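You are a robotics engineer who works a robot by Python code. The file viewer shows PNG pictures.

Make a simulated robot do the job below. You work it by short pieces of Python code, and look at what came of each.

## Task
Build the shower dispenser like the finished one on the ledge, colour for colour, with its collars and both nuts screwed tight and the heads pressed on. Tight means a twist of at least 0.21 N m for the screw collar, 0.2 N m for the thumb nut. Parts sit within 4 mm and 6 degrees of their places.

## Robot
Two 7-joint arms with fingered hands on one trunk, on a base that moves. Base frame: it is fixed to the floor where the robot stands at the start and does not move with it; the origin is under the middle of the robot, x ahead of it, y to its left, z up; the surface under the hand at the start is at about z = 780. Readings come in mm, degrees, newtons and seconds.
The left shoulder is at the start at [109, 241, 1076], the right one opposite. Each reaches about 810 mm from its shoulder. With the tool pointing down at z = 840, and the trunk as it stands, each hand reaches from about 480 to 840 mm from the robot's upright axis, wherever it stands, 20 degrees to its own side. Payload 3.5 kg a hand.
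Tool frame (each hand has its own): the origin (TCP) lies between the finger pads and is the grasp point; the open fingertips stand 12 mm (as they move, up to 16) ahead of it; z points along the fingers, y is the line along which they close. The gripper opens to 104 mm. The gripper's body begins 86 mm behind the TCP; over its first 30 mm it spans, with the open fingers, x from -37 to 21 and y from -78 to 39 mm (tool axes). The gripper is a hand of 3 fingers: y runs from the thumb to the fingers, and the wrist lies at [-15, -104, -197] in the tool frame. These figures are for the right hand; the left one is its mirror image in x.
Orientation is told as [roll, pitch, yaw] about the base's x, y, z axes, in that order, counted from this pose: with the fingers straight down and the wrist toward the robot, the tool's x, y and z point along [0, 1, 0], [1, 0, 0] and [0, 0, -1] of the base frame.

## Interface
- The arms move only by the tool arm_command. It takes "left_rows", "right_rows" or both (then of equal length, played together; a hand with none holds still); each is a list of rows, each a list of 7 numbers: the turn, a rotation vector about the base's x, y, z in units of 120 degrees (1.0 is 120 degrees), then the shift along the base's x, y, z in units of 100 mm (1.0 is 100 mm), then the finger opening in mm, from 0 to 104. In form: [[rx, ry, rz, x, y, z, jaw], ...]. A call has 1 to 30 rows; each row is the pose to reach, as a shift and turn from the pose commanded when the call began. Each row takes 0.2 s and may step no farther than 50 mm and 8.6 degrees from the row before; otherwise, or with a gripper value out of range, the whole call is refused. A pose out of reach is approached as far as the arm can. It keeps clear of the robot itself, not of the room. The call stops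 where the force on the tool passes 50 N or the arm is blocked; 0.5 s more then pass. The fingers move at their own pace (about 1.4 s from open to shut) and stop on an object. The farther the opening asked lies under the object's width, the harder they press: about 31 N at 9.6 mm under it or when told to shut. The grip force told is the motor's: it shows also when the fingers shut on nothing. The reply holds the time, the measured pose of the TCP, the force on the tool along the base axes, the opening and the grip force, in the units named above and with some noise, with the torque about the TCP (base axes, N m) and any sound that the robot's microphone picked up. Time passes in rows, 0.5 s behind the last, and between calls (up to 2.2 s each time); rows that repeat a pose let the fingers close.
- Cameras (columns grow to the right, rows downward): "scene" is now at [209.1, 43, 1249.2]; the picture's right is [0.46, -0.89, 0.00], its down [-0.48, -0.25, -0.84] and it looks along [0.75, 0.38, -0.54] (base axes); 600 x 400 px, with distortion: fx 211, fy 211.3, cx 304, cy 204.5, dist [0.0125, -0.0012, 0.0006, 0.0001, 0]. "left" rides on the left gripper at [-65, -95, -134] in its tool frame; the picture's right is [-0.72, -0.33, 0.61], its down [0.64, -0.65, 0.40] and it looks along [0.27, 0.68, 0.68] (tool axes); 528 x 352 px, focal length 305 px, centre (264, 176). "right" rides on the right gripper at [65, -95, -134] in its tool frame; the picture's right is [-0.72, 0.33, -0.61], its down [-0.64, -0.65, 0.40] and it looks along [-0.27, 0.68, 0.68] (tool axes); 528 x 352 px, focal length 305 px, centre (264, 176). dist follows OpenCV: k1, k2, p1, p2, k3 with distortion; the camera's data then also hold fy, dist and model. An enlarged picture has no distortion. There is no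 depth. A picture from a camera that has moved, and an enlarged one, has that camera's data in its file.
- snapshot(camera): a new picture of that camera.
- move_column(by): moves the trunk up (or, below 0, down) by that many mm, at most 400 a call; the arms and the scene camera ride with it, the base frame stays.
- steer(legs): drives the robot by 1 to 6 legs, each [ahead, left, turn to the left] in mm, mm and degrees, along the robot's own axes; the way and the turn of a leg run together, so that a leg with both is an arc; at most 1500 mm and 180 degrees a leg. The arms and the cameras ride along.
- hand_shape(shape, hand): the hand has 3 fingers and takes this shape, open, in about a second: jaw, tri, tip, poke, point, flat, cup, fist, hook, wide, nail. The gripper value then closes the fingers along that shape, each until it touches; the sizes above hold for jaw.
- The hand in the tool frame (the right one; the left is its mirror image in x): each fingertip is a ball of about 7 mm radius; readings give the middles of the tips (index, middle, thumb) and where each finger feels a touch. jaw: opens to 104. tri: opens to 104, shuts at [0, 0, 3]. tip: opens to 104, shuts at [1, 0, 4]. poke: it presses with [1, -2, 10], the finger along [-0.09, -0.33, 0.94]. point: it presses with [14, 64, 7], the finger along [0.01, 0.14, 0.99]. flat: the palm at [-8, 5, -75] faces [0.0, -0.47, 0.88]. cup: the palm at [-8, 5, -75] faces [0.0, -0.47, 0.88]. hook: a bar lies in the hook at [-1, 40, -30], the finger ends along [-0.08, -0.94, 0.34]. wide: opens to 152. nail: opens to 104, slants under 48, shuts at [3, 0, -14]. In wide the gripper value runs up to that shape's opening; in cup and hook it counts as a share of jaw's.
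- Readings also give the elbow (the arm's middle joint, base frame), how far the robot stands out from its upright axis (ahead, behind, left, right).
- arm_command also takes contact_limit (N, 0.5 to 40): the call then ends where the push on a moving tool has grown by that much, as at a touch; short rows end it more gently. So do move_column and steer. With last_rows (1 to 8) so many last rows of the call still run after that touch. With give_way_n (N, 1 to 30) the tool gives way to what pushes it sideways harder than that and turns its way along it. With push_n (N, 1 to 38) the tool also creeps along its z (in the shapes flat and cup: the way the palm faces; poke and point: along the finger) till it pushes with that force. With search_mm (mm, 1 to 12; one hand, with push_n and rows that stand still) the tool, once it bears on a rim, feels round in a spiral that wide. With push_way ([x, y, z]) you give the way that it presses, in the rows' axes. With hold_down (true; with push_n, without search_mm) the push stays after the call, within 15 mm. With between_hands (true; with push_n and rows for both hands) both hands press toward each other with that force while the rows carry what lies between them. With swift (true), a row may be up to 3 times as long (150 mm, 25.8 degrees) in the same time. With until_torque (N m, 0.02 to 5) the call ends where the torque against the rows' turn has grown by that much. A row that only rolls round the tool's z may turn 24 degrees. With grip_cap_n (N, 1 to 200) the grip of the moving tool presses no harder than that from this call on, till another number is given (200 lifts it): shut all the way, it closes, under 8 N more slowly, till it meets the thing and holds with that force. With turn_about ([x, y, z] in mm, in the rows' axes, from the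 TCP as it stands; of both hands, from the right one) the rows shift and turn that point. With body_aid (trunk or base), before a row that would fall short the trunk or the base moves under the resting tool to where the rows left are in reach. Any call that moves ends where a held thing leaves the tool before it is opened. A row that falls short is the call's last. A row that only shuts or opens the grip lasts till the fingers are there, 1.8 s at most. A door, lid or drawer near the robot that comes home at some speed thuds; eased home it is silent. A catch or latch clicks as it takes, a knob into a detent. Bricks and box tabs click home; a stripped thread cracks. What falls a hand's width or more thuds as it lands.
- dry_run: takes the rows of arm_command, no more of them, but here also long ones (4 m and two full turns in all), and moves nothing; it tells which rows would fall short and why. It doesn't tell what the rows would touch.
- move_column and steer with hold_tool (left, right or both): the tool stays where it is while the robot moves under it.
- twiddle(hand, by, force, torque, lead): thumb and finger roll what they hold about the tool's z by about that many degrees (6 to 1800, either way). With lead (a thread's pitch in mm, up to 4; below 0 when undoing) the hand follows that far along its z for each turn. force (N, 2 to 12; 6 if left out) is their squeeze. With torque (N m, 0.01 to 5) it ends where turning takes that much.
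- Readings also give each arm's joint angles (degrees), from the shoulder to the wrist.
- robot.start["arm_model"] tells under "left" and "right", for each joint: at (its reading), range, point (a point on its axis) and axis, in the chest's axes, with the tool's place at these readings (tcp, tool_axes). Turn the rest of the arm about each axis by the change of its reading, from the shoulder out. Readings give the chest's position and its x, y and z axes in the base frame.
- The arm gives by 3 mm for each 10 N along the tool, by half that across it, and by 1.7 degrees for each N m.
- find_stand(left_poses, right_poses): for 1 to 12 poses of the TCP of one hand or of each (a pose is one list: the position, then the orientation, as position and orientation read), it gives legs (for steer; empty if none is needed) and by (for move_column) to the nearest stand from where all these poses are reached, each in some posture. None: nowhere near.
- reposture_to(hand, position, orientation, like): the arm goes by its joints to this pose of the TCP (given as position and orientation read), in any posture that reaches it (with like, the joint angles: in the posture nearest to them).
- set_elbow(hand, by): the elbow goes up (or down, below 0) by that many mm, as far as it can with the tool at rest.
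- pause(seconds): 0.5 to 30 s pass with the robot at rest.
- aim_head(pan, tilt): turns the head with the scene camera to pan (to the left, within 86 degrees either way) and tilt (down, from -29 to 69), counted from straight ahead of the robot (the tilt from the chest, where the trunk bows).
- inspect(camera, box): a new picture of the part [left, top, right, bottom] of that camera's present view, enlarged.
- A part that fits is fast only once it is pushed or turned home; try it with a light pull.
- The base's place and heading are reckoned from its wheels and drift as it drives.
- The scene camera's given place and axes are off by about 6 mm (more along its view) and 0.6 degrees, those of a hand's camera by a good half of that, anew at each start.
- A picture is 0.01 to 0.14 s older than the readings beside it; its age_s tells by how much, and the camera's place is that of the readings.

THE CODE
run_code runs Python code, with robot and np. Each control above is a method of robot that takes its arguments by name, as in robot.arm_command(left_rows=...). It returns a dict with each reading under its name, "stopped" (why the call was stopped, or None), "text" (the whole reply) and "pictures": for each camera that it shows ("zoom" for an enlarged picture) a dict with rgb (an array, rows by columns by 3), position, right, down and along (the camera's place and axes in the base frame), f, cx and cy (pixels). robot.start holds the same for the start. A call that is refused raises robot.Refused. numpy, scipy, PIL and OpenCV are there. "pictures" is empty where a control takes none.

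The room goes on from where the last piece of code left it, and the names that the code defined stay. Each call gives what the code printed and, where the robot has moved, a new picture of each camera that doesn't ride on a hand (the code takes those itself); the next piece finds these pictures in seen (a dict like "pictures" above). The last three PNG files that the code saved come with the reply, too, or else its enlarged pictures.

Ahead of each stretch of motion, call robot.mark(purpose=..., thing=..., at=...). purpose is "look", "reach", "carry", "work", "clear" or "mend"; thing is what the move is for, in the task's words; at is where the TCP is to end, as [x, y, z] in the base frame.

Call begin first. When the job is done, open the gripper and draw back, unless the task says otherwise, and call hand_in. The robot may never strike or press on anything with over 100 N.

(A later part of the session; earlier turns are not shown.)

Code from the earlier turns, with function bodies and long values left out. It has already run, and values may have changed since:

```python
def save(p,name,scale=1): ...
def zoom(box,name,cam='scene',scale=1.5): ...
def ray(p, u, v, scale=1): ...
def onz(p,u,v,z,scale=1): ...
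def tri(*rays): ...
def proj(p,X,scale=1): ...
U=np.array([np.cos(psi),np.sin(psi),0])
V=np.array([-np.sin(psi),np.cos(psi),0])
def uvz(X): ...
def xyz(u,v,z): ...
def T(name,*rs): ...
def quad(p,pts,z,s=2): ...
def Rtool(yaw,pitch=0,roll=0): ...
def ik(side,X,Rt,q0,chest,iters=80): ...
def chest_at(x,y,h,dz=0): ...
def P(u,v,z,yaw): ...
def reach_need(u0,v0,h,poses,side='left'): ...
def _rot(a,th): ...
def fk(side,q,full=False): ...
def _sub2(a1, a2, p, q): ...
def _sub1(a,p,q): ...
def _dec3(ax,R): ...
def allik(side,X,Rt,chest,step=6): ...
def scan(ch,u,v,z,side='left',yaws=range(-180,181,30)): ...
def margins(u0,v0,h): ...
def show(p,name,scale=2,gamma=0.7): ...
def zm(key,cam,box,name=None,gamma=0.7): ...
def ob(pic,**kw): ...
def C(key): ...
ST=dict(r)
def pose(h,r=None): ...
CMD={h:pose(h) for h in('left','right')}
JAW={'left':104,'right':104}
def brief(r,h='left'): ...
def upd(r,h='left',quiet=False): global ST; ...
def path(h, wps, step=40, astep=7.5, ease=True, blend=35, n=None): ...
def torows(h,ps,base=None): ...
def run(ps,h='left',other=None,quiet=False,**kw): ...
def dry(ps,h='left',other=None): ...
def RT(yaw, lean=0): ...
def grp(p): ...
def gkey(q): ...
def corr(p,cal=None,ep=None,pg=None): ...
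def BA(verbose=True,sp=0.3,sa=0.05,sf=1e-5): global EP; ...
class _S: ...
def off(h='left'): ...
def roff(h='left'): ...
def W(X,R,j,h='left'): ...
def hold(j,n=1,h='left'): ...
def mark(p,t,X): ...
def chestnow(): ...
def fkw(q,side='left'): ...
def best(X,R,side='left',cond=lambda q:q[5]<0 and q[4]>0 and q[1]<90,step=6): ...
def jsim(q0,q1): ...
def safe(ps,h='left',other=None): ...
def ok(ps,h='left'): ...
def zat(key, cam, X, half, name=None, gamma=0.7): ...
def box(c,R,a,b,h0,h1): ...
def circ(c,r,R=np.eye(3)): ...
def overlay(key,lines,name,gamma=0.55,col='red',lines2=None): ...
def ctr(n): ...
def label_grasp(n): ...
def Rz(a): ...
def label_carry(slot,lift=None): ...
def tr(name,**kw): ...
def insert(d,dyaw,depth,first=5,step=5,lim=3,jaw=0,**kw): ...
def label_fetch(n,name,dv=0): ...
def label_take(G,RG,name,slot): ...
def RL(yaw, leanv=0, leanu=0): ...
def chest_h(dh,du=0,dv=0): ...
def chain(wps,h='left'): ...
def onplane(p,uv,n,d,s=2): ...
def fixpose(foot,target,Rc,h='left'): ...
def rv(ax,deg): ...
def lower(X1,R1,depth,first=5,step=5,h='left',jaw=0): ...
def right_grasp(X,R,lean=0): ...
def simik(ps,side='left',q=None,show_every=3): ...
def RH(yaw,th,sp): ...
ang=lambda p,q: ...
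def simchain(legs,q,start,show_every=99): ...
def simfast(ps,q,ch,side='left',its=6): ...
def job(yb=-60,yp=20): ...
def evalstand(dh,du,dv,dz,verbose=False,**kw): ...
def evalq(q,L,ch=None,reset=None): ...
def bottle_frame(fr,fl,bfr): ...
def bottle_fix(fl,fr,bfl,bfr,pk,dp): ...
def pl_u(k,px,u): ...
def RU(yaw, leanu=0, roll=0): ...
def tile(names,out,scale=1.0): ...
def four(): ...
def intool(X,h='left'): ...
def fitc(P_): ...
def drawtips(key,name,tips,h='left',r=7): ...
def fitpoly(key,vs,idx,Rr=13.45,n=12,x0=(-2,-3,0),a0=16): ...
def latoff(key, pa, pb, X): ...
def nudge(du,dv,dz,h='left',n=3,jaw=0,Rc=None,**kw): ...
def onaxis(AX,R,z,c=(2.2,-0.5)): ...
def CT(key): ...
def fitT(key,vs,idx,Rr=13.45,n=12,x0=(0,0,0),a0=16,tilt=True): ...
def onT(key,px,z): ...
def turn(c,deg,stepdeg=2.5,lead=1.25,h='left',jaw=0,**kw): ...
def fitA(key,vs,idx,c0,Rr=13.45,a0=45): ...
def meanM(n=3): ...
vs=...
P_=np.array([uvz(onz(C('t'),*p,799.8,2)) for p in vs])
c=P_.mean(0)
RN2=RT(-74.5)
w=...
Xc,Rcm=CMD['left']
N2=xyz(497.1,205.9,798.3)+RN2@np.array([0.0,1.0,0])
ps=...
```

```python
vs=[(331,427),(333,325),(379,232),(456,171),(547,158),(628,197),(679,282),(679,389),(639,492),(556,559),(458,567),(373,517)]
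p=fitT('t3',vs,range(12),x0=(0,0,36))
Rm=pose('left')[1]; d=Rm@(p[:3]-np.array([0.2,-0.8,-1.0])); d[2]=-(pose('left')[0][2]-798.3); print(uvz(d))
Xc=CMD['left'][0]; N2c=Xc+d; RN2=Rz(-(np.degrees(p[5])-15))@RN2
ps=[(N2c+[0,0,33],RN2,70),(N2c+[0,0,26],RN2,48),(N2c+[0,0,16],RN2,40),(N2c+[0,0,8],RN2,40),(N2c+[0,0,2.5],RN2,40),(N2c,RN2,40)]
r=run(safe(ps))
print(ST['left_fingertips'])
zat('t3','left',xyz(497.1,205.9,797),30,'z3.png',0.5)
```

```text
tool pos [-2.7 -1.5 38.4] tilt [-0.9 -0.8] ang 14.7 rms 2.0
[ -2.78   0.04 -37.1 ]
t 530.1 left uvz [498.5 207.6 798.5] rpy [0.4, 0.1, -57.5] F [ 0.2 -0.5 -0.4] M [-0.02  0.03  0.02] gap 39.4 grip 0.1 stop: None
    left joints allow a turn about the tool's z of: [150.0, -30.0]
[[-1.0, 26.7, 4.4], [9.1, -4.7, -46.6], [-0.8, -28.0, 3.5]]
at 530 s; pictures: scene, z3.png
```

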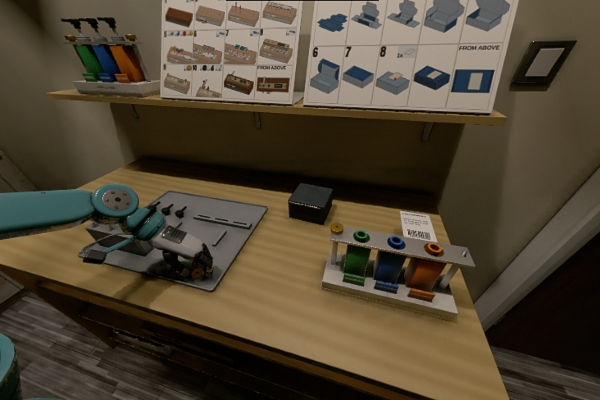

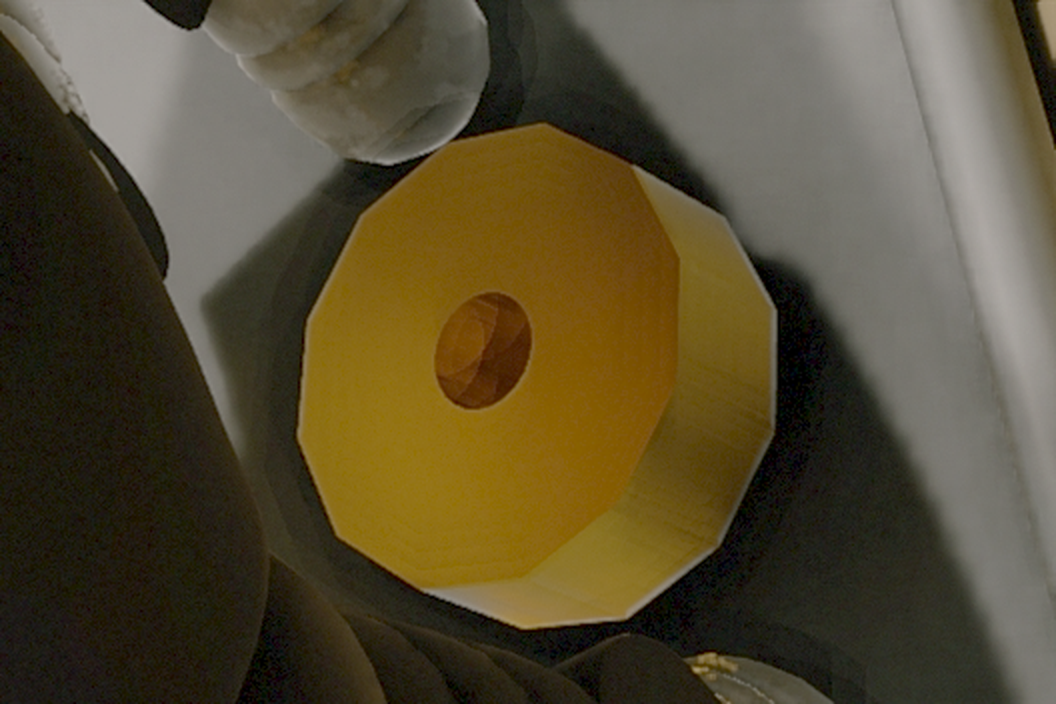

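```python
vs=[(298,437),(307,319),(361,215),(450,143),(544,124),(633,166),(679,261),(675,388),(621,502),(525,577),(421,589),(335,536)]
p=fitT('t3',vs,range(12),x0=(0,0,0))
dt=p[:3]-np.array([0.2,-0.8,-0.3]); print(dt)
assert np.abs(dt).max()<4
X1=CMD['left'][0]+RN2@(dt*np.array([1,1,0.5]))
r=run(safe([(X1,RN2,36),(X1,RN2,33),(X1,RN2,0)]),grip_cap_n=10)
RNP=RT(-25); tipR=xyz(600,-345.5,931.5)
mark('carry','thumb nut',xyz(602.5,-344.5,937.5))
ps=path('left',[(X1+[0,0,50],RN2,0),(xyz(555,10,972),RT(-55),0),(xyz(602,-340,972),RNP,0),(xyz(602.5,-344.5,952),RNP,0)],step=38,blend=25)
print(len(ps))
r=run(safe(ps))
print(ST['left_fingertips'],ST['left_joint angles'])
zat('t3','left',xyz(600,-345.5,942),35,'z3.png',0.5)
zat('t2','right',xyz(600,-345.5,938),35,'z2.png',0.6)
zat('t','scene',xyz(600,-345.5,936),25,'z1.png',0.5)
```

```text
tool pos [-1.  -1.3  0.9] tilt [-0.7 -0. ] ang 15.2 rms 1.6
[-1.23 -0.45  1.21]
t 534.1 left uvz [497.3 207.6 797.4] rpy [0.4, 0.1, -57.5] F [ 0.  -0.3  0. ] M [-0.01  0.03 -0.01] gap 22.5 grip 10.2 stop: None
    left_mean force: [0.03, -0.15, 0.13]
    left_touch: [[-0.1, 12.9, 4.1], -, [0.0, -13.3, 3.2]]
    right_mean force: [0.19, -0.09, 0.1]
    left joints allow a turn about the tool's z of: [150.0, -30.0]
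20
t 538.8 left uvz [ 607.5 -343.   951.7] rpy [0.0, 0.1, -8.2] F [ 0.7 -0.6 -1. ] M [-0.02 -0.03  0.  ] gap 21.8 grip 9.5 stop: None
    left_touch: [[-0.9, 12.8, 3.8], -, [-1.0, -12.8, 2.7]]
    left joints allow a turn about the tool's z of: [100.0, -60.0]
[[-0.5, 17.8, 4.4], [8.5, -2.2, -59.4], [-1.4, -18.7, 3.0]] [103.4, 1.6, -73.8, 80.9, 52.1, -90.2, 63.5]
at 540 s; pictures: scene, z3.png, z2.png, z1.png
```

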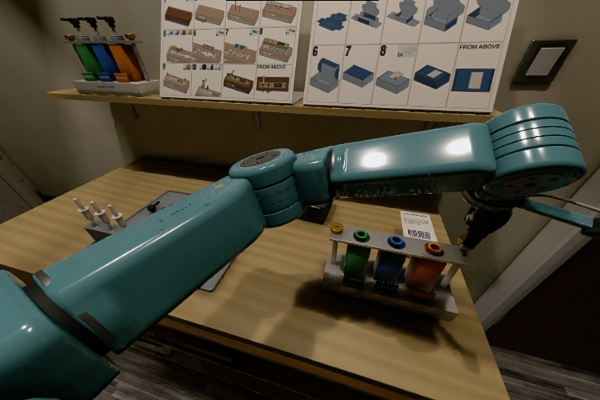

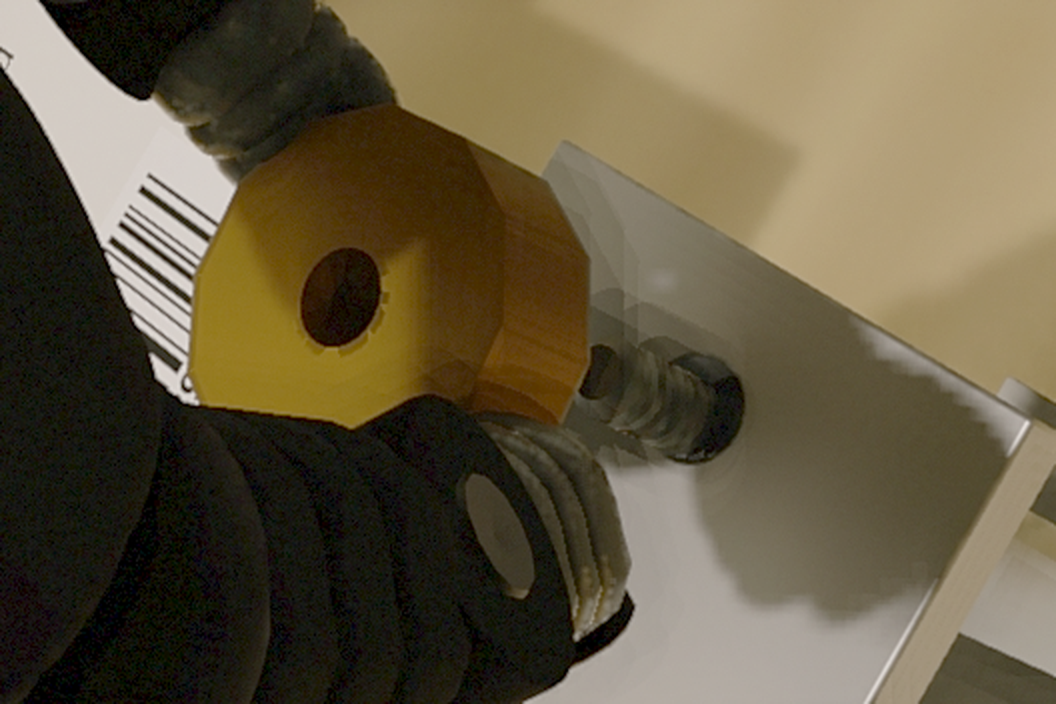

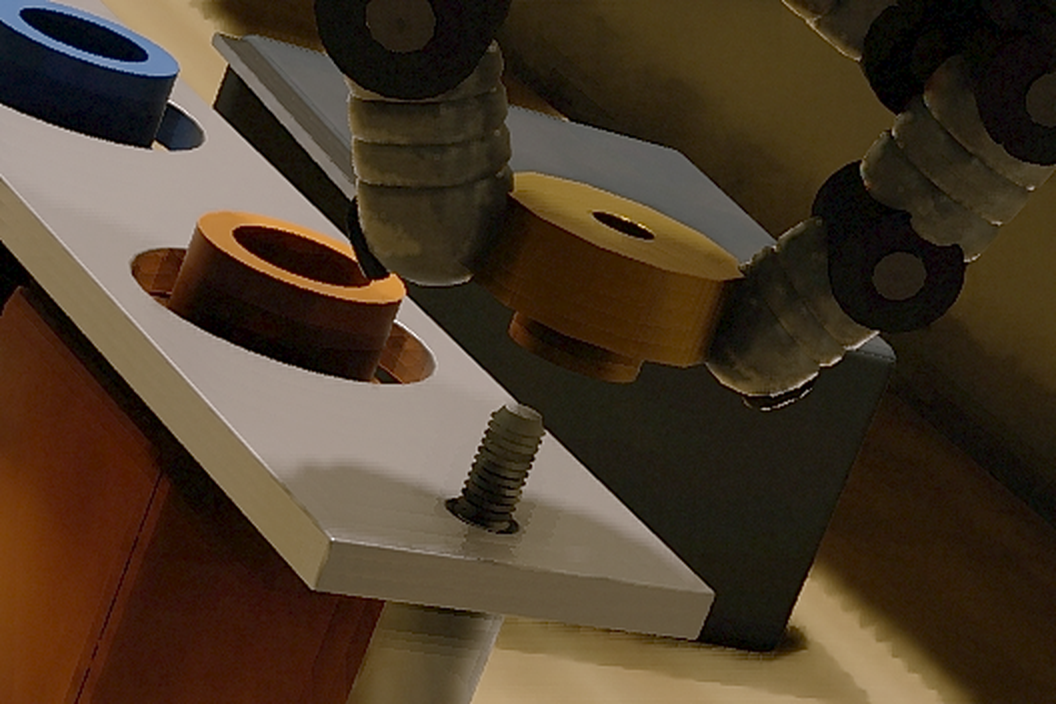

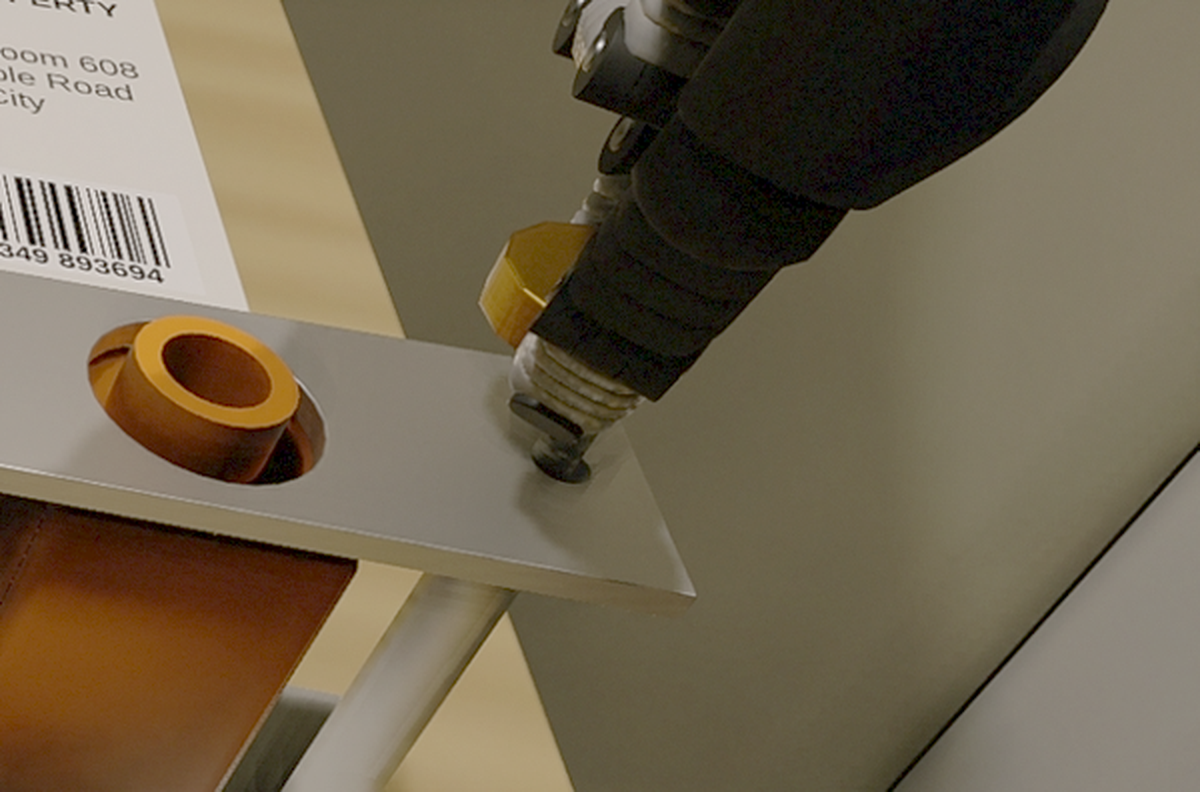

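```python
n=tr('nut',t3=(341,297),t2=(623,225)); s=tr('tip',t3=(598,372),t2=(520,413))
fitT('t3',[(188,371),(196,272),(242,181),(312,122),(394,104),(467,138),(506,221),(501,326)],range(8))
latoff('t2',(623,225),(520,413),n);latoff('t2',(573,355),(520,413),n);latoff('t3',(341,297),(598,372),n)
print(uvz(s)-uvz(n))
```

```text
nut [ 607.03 -342.42  952.84] [0.1, 0.1]
tip [ 601.46 -346.17  931.53] [0.2, 0.2]
tool pos [-0.2 -1.4  0.3] tilt [ 0.6 -1.5] ang 15.5 rms 0.8
t2 target-part = 2.75 along [-0.84  0.54  0.  ]
t2 target-part = 2.87 along [-0.84  0.54  0.  ]
t3 target-part = -3.1 along [-0.12  0.99  0.  ]
[ -5.57  -3.75 -21.31]
at 540 s; pictures: none, as the robot has not moved
```

```python
r=nudge(-5.5,-3.7,-3.0,n=4)
zat('t3','left',xyz(600,-345.5,942),35,'z3.png',0.5)
zat('t2','right',xyz(600,-345.5,938),35,'z2.png',0.6)
```

```text
t 543.5 left uvz [ 602.2 -345.7  949.5] rpy [0.1, 0.0, -8.2] F [-0.6 -0.5 -1.2] M [ 0.    0.   -0.03] gap 21.8 grip 9.9 stop: None
    left_touch: [[-0.8, 13.1, 3.9], -, [-0.9, -13.3, 2.9]]
    left joints allow a turn about the tool's z of: [100.0, -60.0]
at 544 s; pictures: scene, z3.png, z2.png
```

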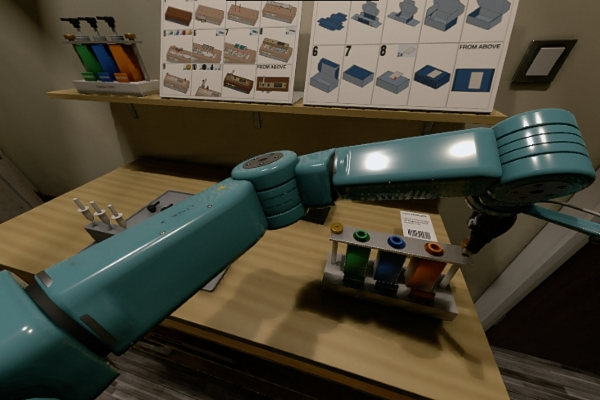

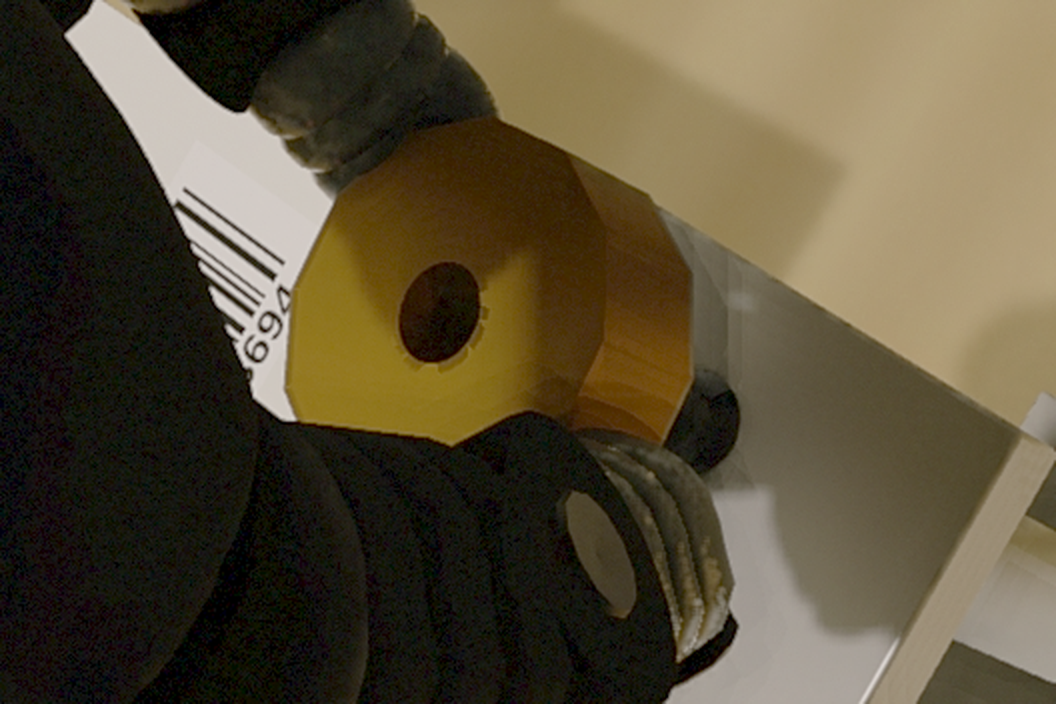

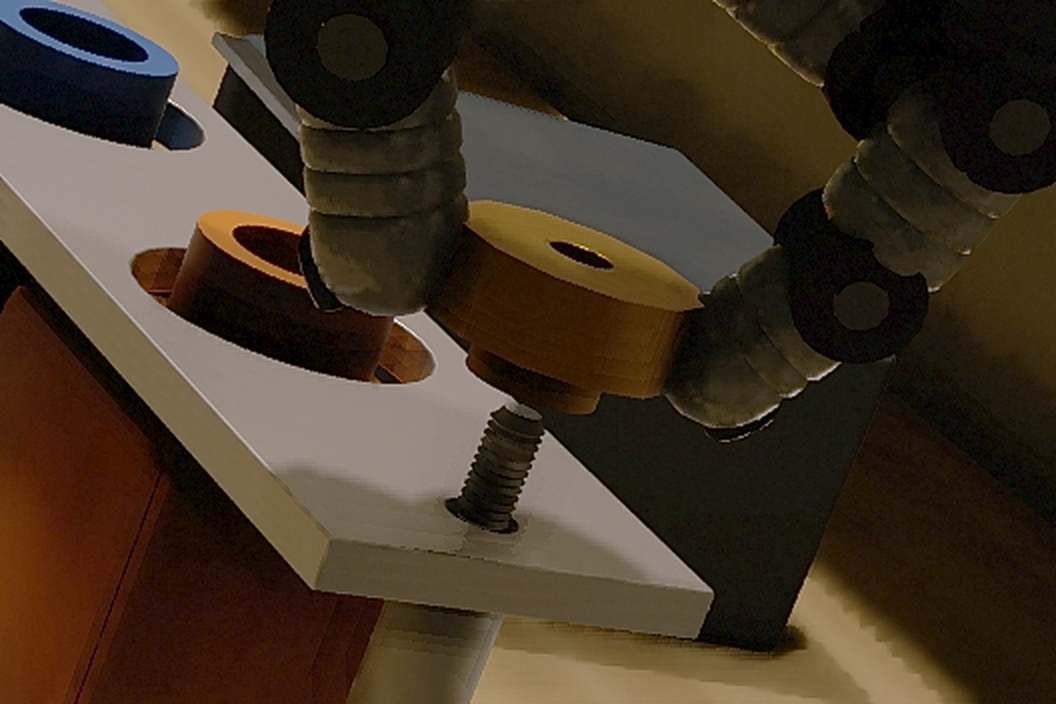

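```python
n=tr('nut',t3=(439,312),t2=(581,254)); d=uvz(s)-uvz(n); print(d)
latoff('t2',(581,254),(520,413),n);latoff('t2',(532,385),(520,413),n)
assert np.abs(d[:2]).max()<1.6
Xc,Rcm=CMD['left']; X1=Xc+0.7*(d[0]*U+d[1]*V)
ps=[(X1+[0,0,-k],Rcm,0) for k in (1,2.5,4,5.5,7.5,9.5,11.5,13,14.5)]
r=run(safe(ps),contact_limit=3)
zat('t3','left',xyz(600,-345.5,938),35,'z3.png',0.5)
zat('t2','right',xyz(600,-345.5,938),35,'z2.png',0.6)
```

```text
nut [ 601.93 -345.07  949.57] [0.0, 0.0]
[ -0.47  -1.1  -18.04]
t2 target-part = -0.13 along [-0.84  0.54  0.  ]
t2 target-part = 0.1 along [-0.84  0.54  0.  ]
t 549.0 left uvz [ 601.1 -346.9  937.4] rpy [0.1, 0.0, -8.2] F [ 0.4 -0.9  2. ] M [-0.02 -0.05  0.02] gap 21.1 grip 10.1 stop: stopped in row 9 (left hand): the force on the tool changed by as much as was asked; the commanded pose now lies on the row's line, as far along as the tool got
    left_touch: [[0.0, 13.9, 4.3], -, [0.5, -12.4, 2.7]]
    left joints allow a turn about the tool's z of: [100.0, -60.0]
    stopped in row 9 (left hand): the force on the tool changed by as much as was asked; the commanded pose now lies on the row's line, as far along as the tool got
at 550 s; pictures: scene, z3.png, z2.png
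```

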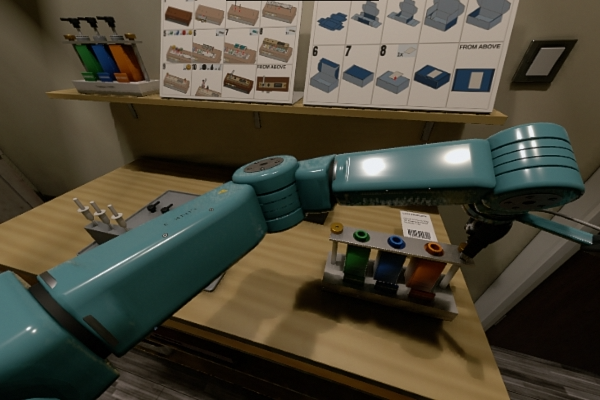

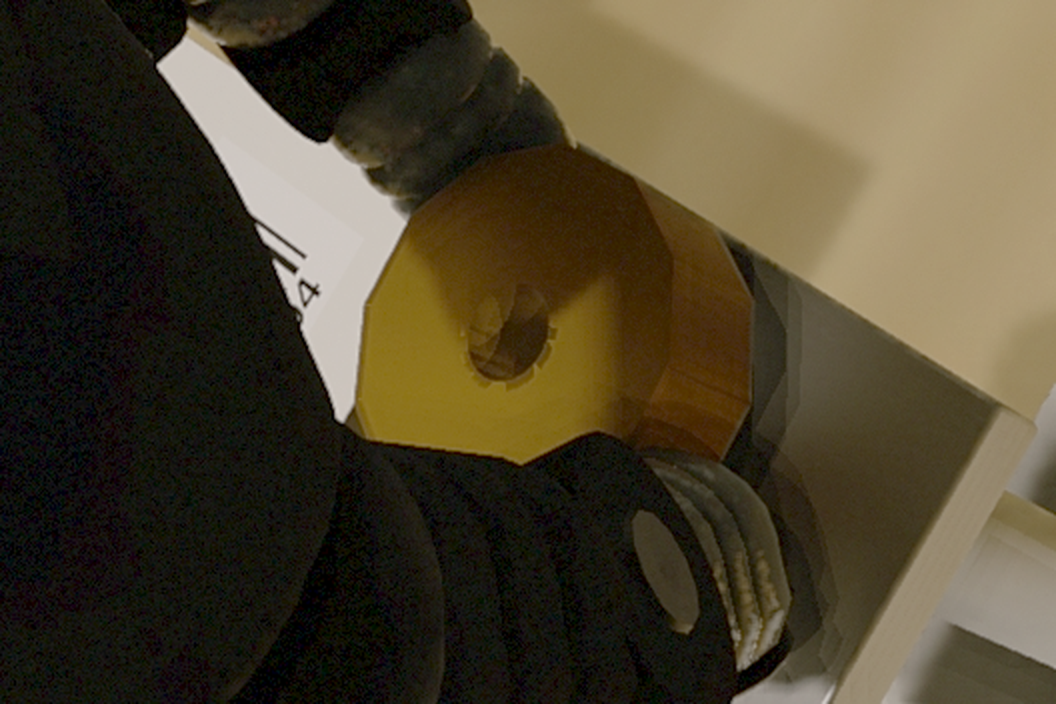

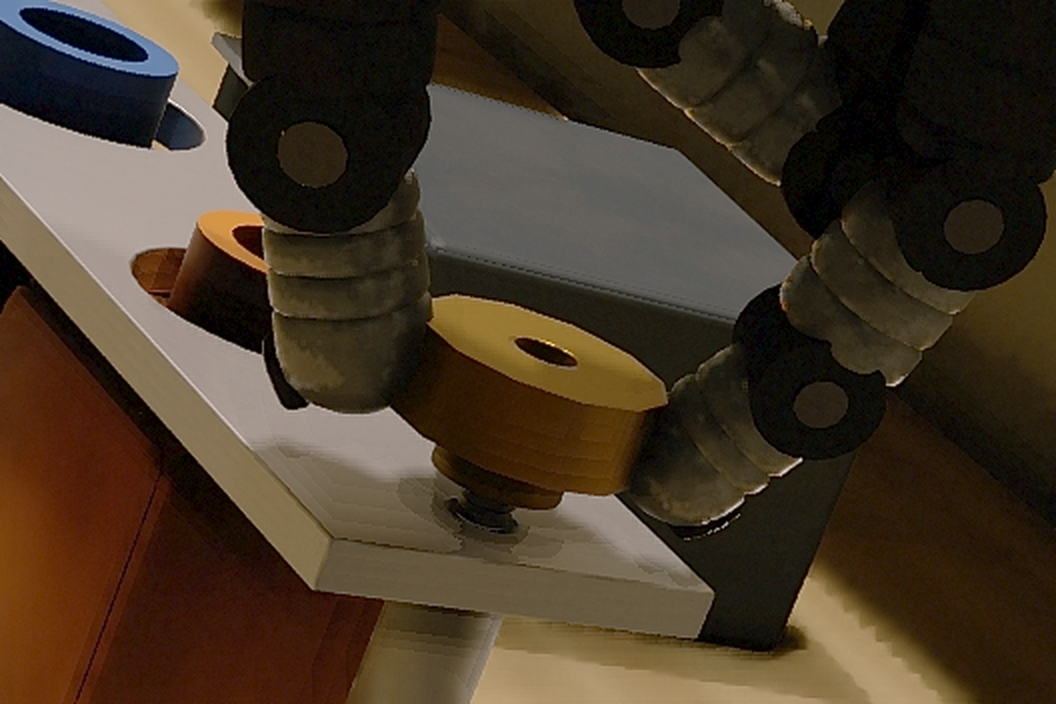

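```python
mark('work','thumb nut',pose('left')[0]-[0,0,4])
r=robot.twiddle(hand='left',by=1080,force=6,lead=1.25); upd(r)
CMD['left']=pose('left'); JAW['left']=30
print(ST['left_fingertips'])
zat('t3','left',xyz(600,-345.5,936),35,'z3.png',0.5)
zat('t2','right',xyz(600,-345.5,938),35,'z2.png',0.6)
```

```text
t 609.3 left uvz [ 600.4 -346.8  934.5] rpy [0.1, 0.0, -8.2] F [-0.  -0.4  0.2] M [-0.01  0.   -0.01] gap 28.4 grip 0.0 stop: None
    fingers rolled: 1074.0
    strokes: 30
[[-0.7, 23.8, 4.9], [8.4, -2.9, -50.1], [1.7, -23.1, 3.2]]
at 610 s; pictures: scene, z3.png, z2.png
```

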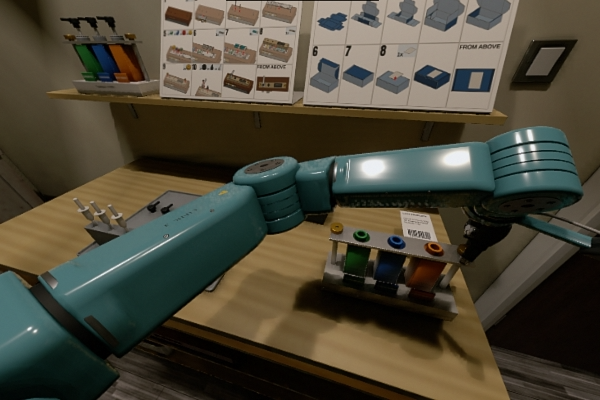

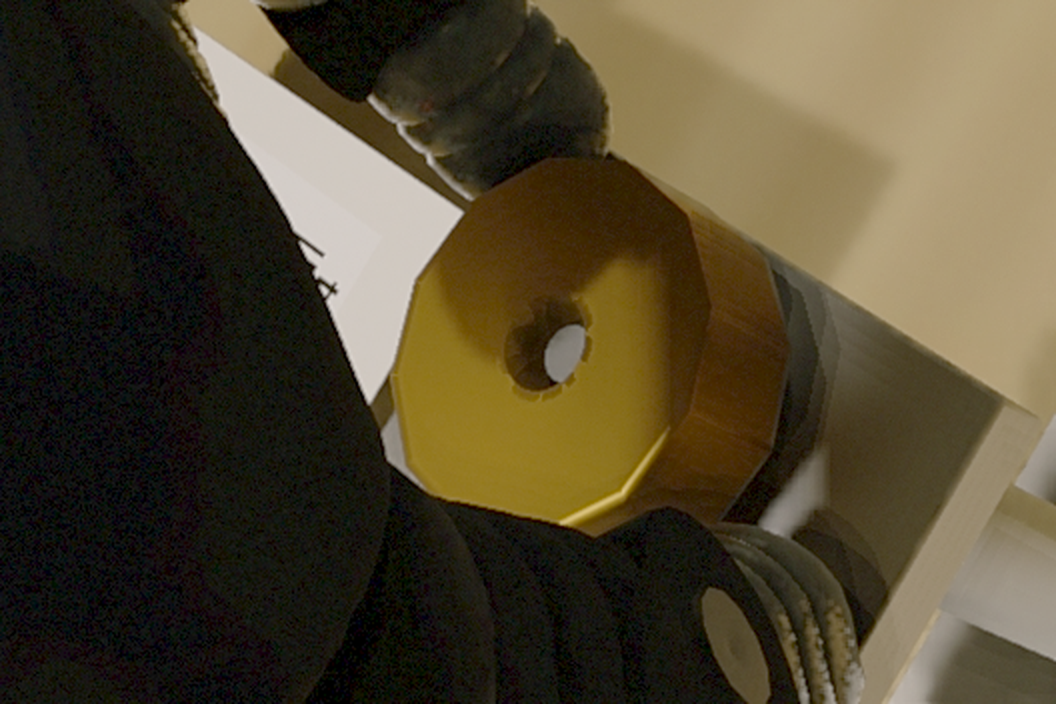

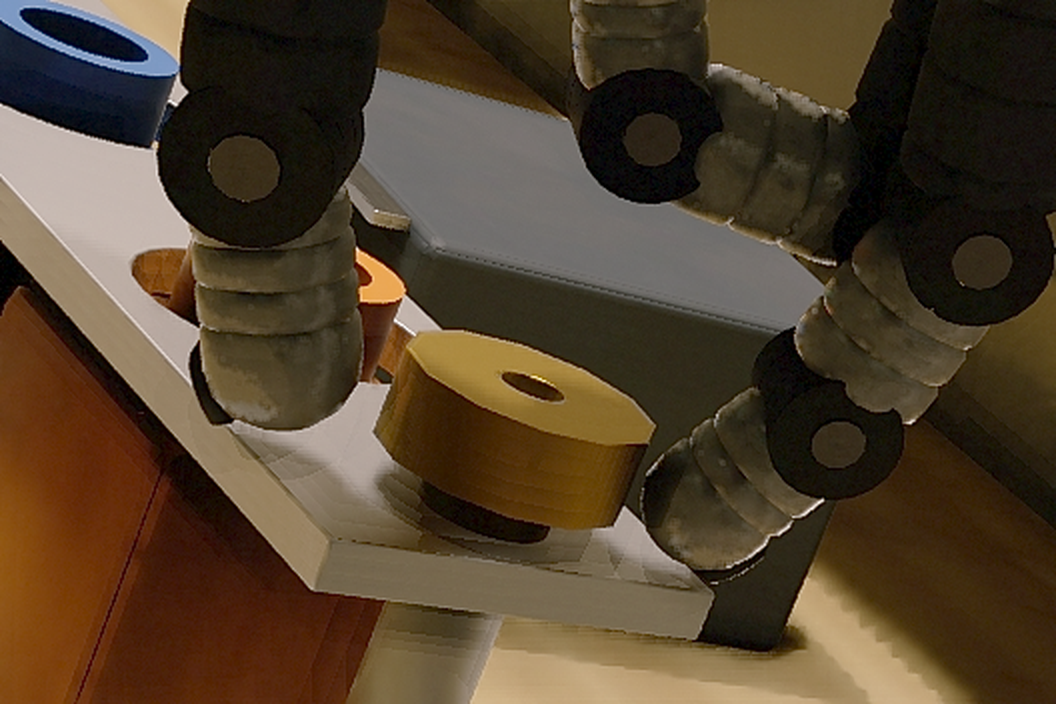

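```python
p=fitT('t3',[(391,376),(416,280),(473,202),(549,158),(626,160),(688,214),(710,305)],range(7),a0=25)
Xm,Rm=pose('left'); AXR=Xm+Rm@np.array([p[0],p[1]+0.3,0]); print(uvz(AXR))
RJ=RT(5); cJ=(1.5,0.0)
mark('reach','thumb nut',onaxis(AXR,RJ,933.3,cJ))
Xc,Rcm=CMD['left']
ps=path('left',[(Xc+[0,0,17],Rz(8)@Rcm,34),(onaxis(AXR,RJ,953,cJ),RJ,50)],step=25,astep=8,blend=12)
r=run(safe(ps),quiet=True)
upd(robot.hand_shape(shape='jaw',hand='left'),quiet=True); JAW['left']=104
ps=[(onaxis(AXR,RJ,z,cJ),RJ,j) for z,j in[(953,70),(952,50),(949,42),(943,42),(938,42),(935.5,42)]]
r=run(safe(ps))
zat('t3','left',xyz(600,-345.5,936),35,'z3.png',0.5)
zat('t2','right',xyz(600,-345.5,938),35,'z2.png',0.6)
```

```text
tool pos [ 1.5 -0.2  0.2] tilt [ 0.8 -0.3] ang 26.9 rms 0.5
[ 601.07 -345.5   934.5 ]
t 615.0 left uvz [ 601.7 -348.9  933.7] rpy [0.1, 0.0, 21.1] F [ 0.6  0.1 -0.1] M [ 0.01 -0.04  0.01] gap 40.8 grip 0.0 stop: None
    left joints allow a turn about the tool's z of: [130.0, -30.0]
at 616 s; pictures: scene, z3.png, z2.png
```

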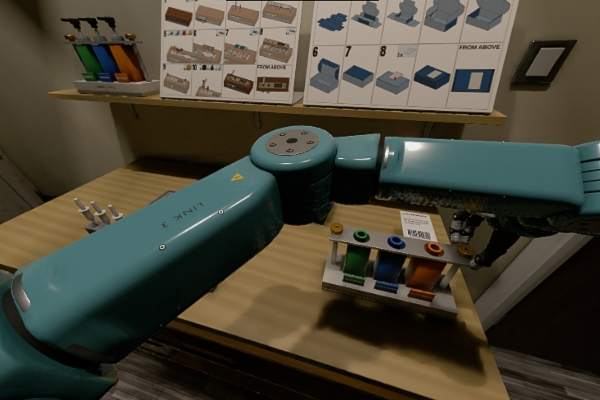

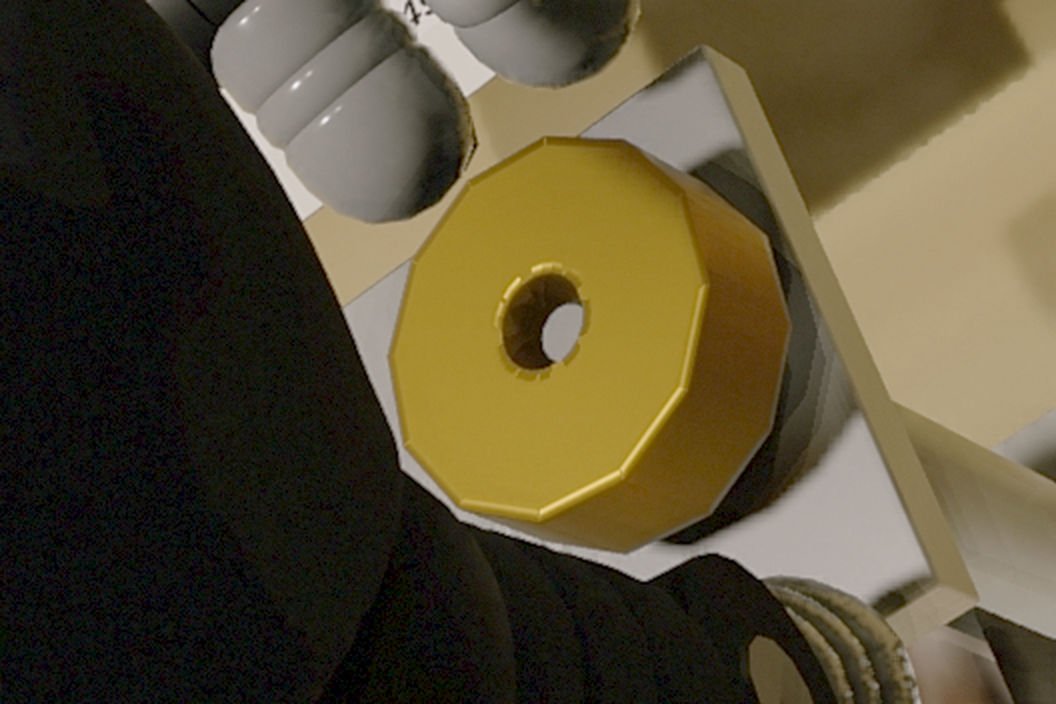

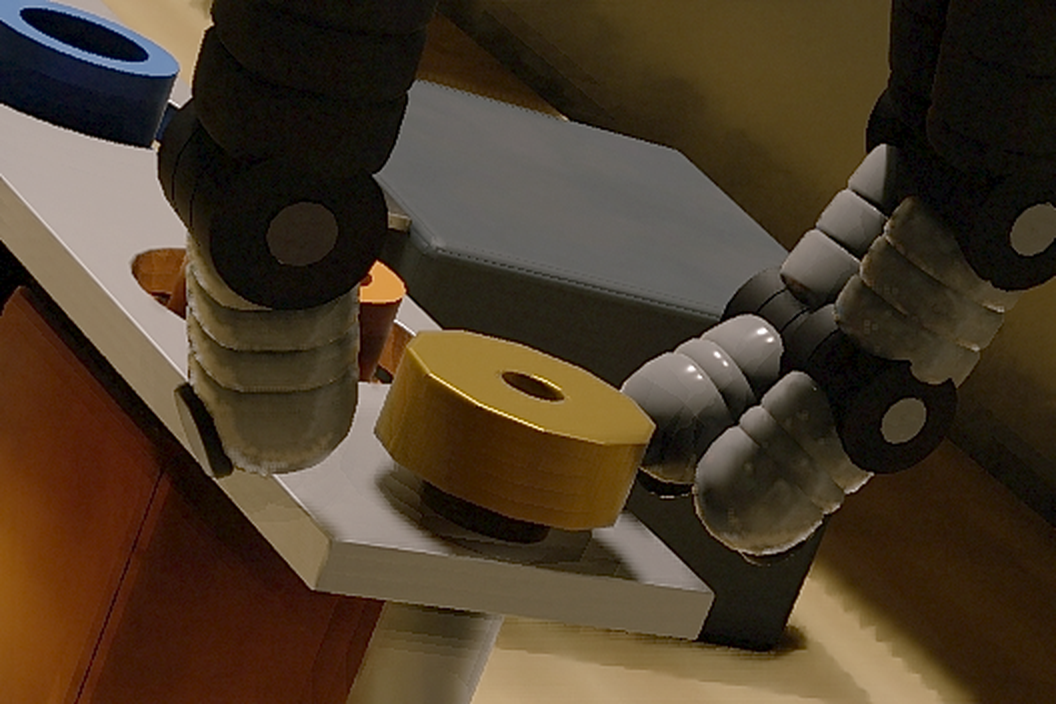

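```python
p=fitT('t3',[(388,357),(412,261),(467,182),(545,138),(623,140),(686,193),(709,285),(686,390),(622,477),(539,522),(460,508),(404,447)],range(12),a0=25)
print('abs angle',(np.degrees(p[5])-(ST['left_orientation'][2]-16.3))%30)
dt=p[:3]-np.array([1.8,0.3,0.0]); print(dt); assert np.abs(dt).max()<4
X1=CMD['left'][0]+RJ@dt
r=run(safe([(X1,RJ,36),(X1,RJ,34),(X1,RJ,0)]),grip_cap_n=31)
print(ST['left_fingertips'])
mark('work','thumb nut',pose('left')[0])
r=turn((1.8,0.2),45,stepdeg=2.5,until_torque=0.24)
meanM(2); print(ST['left_fingertips'],ST['left_touch'])
zat('t3','left',xyz(600,-345.5,936),35,'z3.png',0.5)
zat('t2','right',xyz(600,-345.5,938),35,'z2.png',0.6)
```

```text
tool pos [2.5 0.4 1.4] tilt [ 0.1 -0.1] ang 26.4 rms 0.8
abs angle 21.642812803562816
[0.67 0.13 1.39]
t 620.0 left uvz [ 602.1 -349.   933.3] rpy [-0.2, -0.2, 21.1] F [ 2.4 -3.1 -1. ] M [-0.01 -0.07  0.06] gap 17.5 grip 31.3 stop: None
    left_mean force: [2.23, -0.82, 0.09]
    left_touch: [[-5.5, 10.9, 4.3], [9.3, 12.4, 4.3], [1.2, -12.2, 1.8]]
    right_mean force: [-0.09, 0.11, -0.04]
    left joints allow a turn about the tool's z of: [130.0, -30.0]
[[-7.0, 14.5, 4.3], [11.2, 17.4, 3.7], [-1.5, -15.7, 1.6]]
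t 624.2 left uvz [ 599.6 -350.4  933.7] rpy [-0.5, -0.2, -24.3] F [  3.  -11.3   0.6] M [-0.03 -0.   -0.14] gap 8.6 grip 31.0 stop: None
    left_touch: [-, [11.8, 10.2, 3.6], -]
    left joints allow a turn about the tool's z of: [80.0, -70.0]
M,F [ -0.05  -0.02  -0.2    4.04 -12.38   0.35] [-0.16 -0.25]
[[-6.1, 7.1, 3.9], [12.5, 12.6, 4.9], [-6.0, -1.2, -1.4]] [None, [14.1, 8.5, 5.8], None]
at 626 s; pictures: scene, z3.png, z2.png
```

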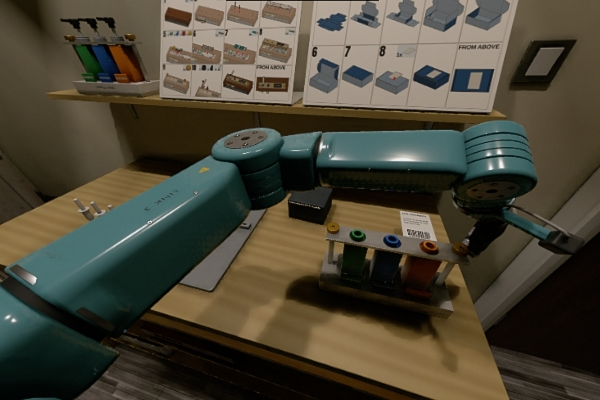

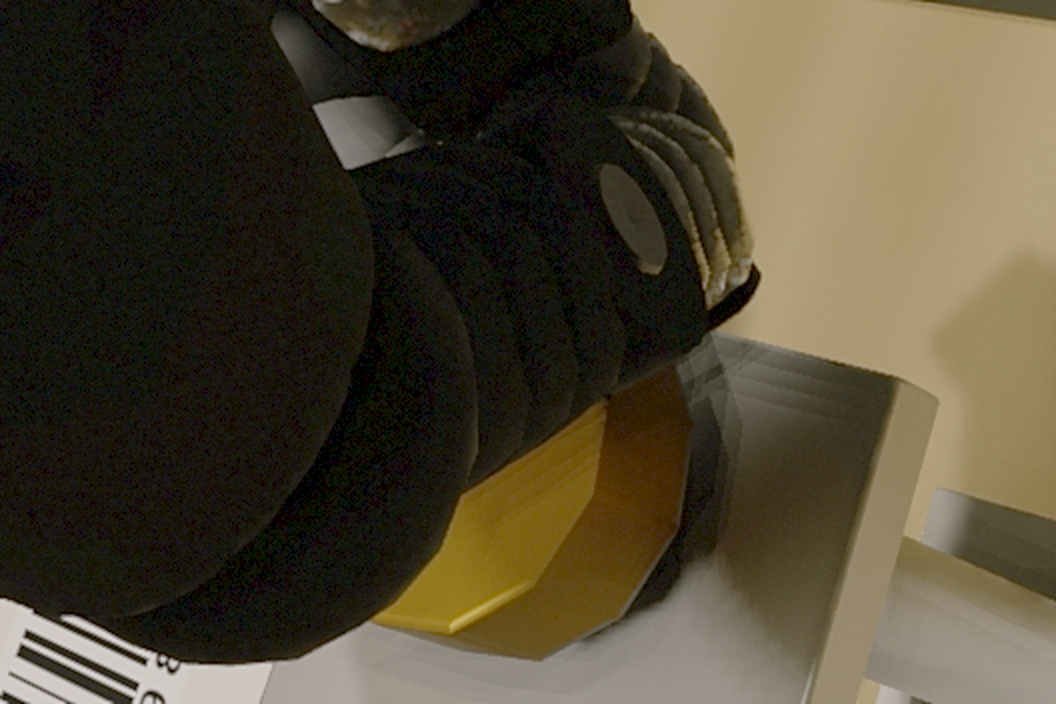

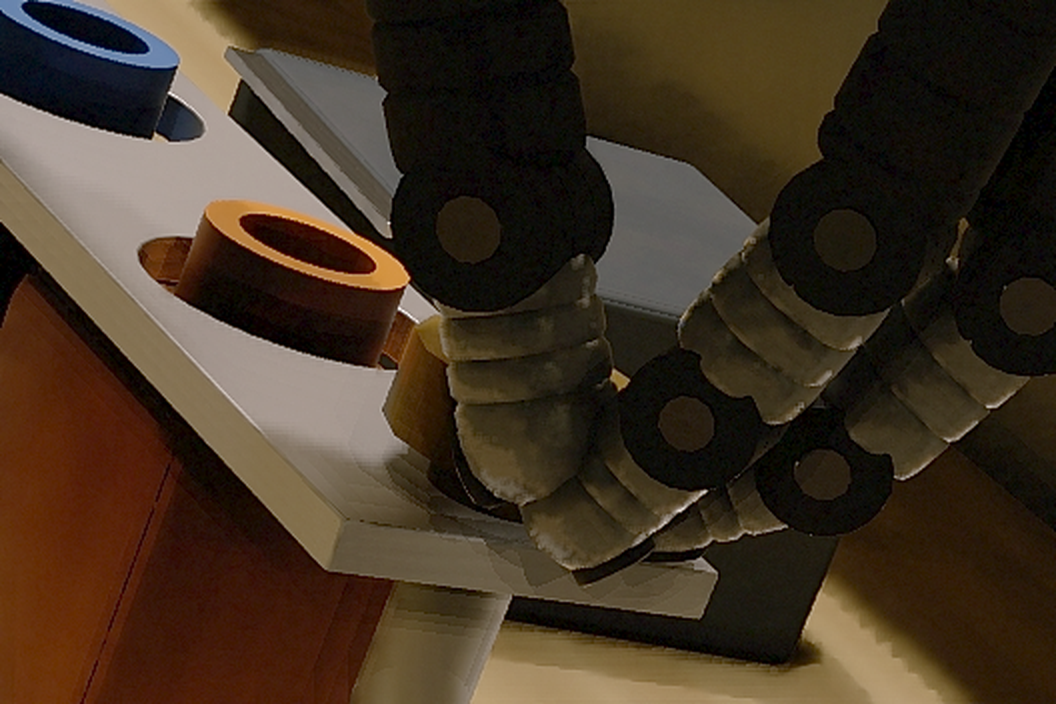

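```python
Xc,Rcm=CMD['left']
mark('mend','thumb nut',Xc+[0,0,20])
e=(0.3*U-0.95*V)
ps=[(Xc+e*d+[0,0,z],Rcm,j) for d,z,j in[(1.5,0,0),(3,0,0),(4.5,0,0),(6,0,0),(7.5,0,0),(8.5,4,0),(8.5,12,0),(7,19,20),(4,21,42),(2,21,44)]]
r=run(safe(ps))
zat('t3','left',xyz(603,-337,934),35,'z3.png',0.5)
zat('t2','right',xyz(600,-345.5,938),35,'z2.png',0.6)
zat('t','scene',xyz(600,-227,870),190,'z1.png',0.6)
```

```text
t 629.0 left uvz [ 600.  -348.1  953. ] rpy [-0.1, 0.0, -23.9] F [-0.6  0.3 -0.1] M [ 0.01 -0.   -0.04] gap 34.9 grip 0.0 stop: None
    left joints allow a turn about the tool's z of: [80.0, -70.0]
at 631 s; pictures: scene, z3.png, z2.png, z1.png
```

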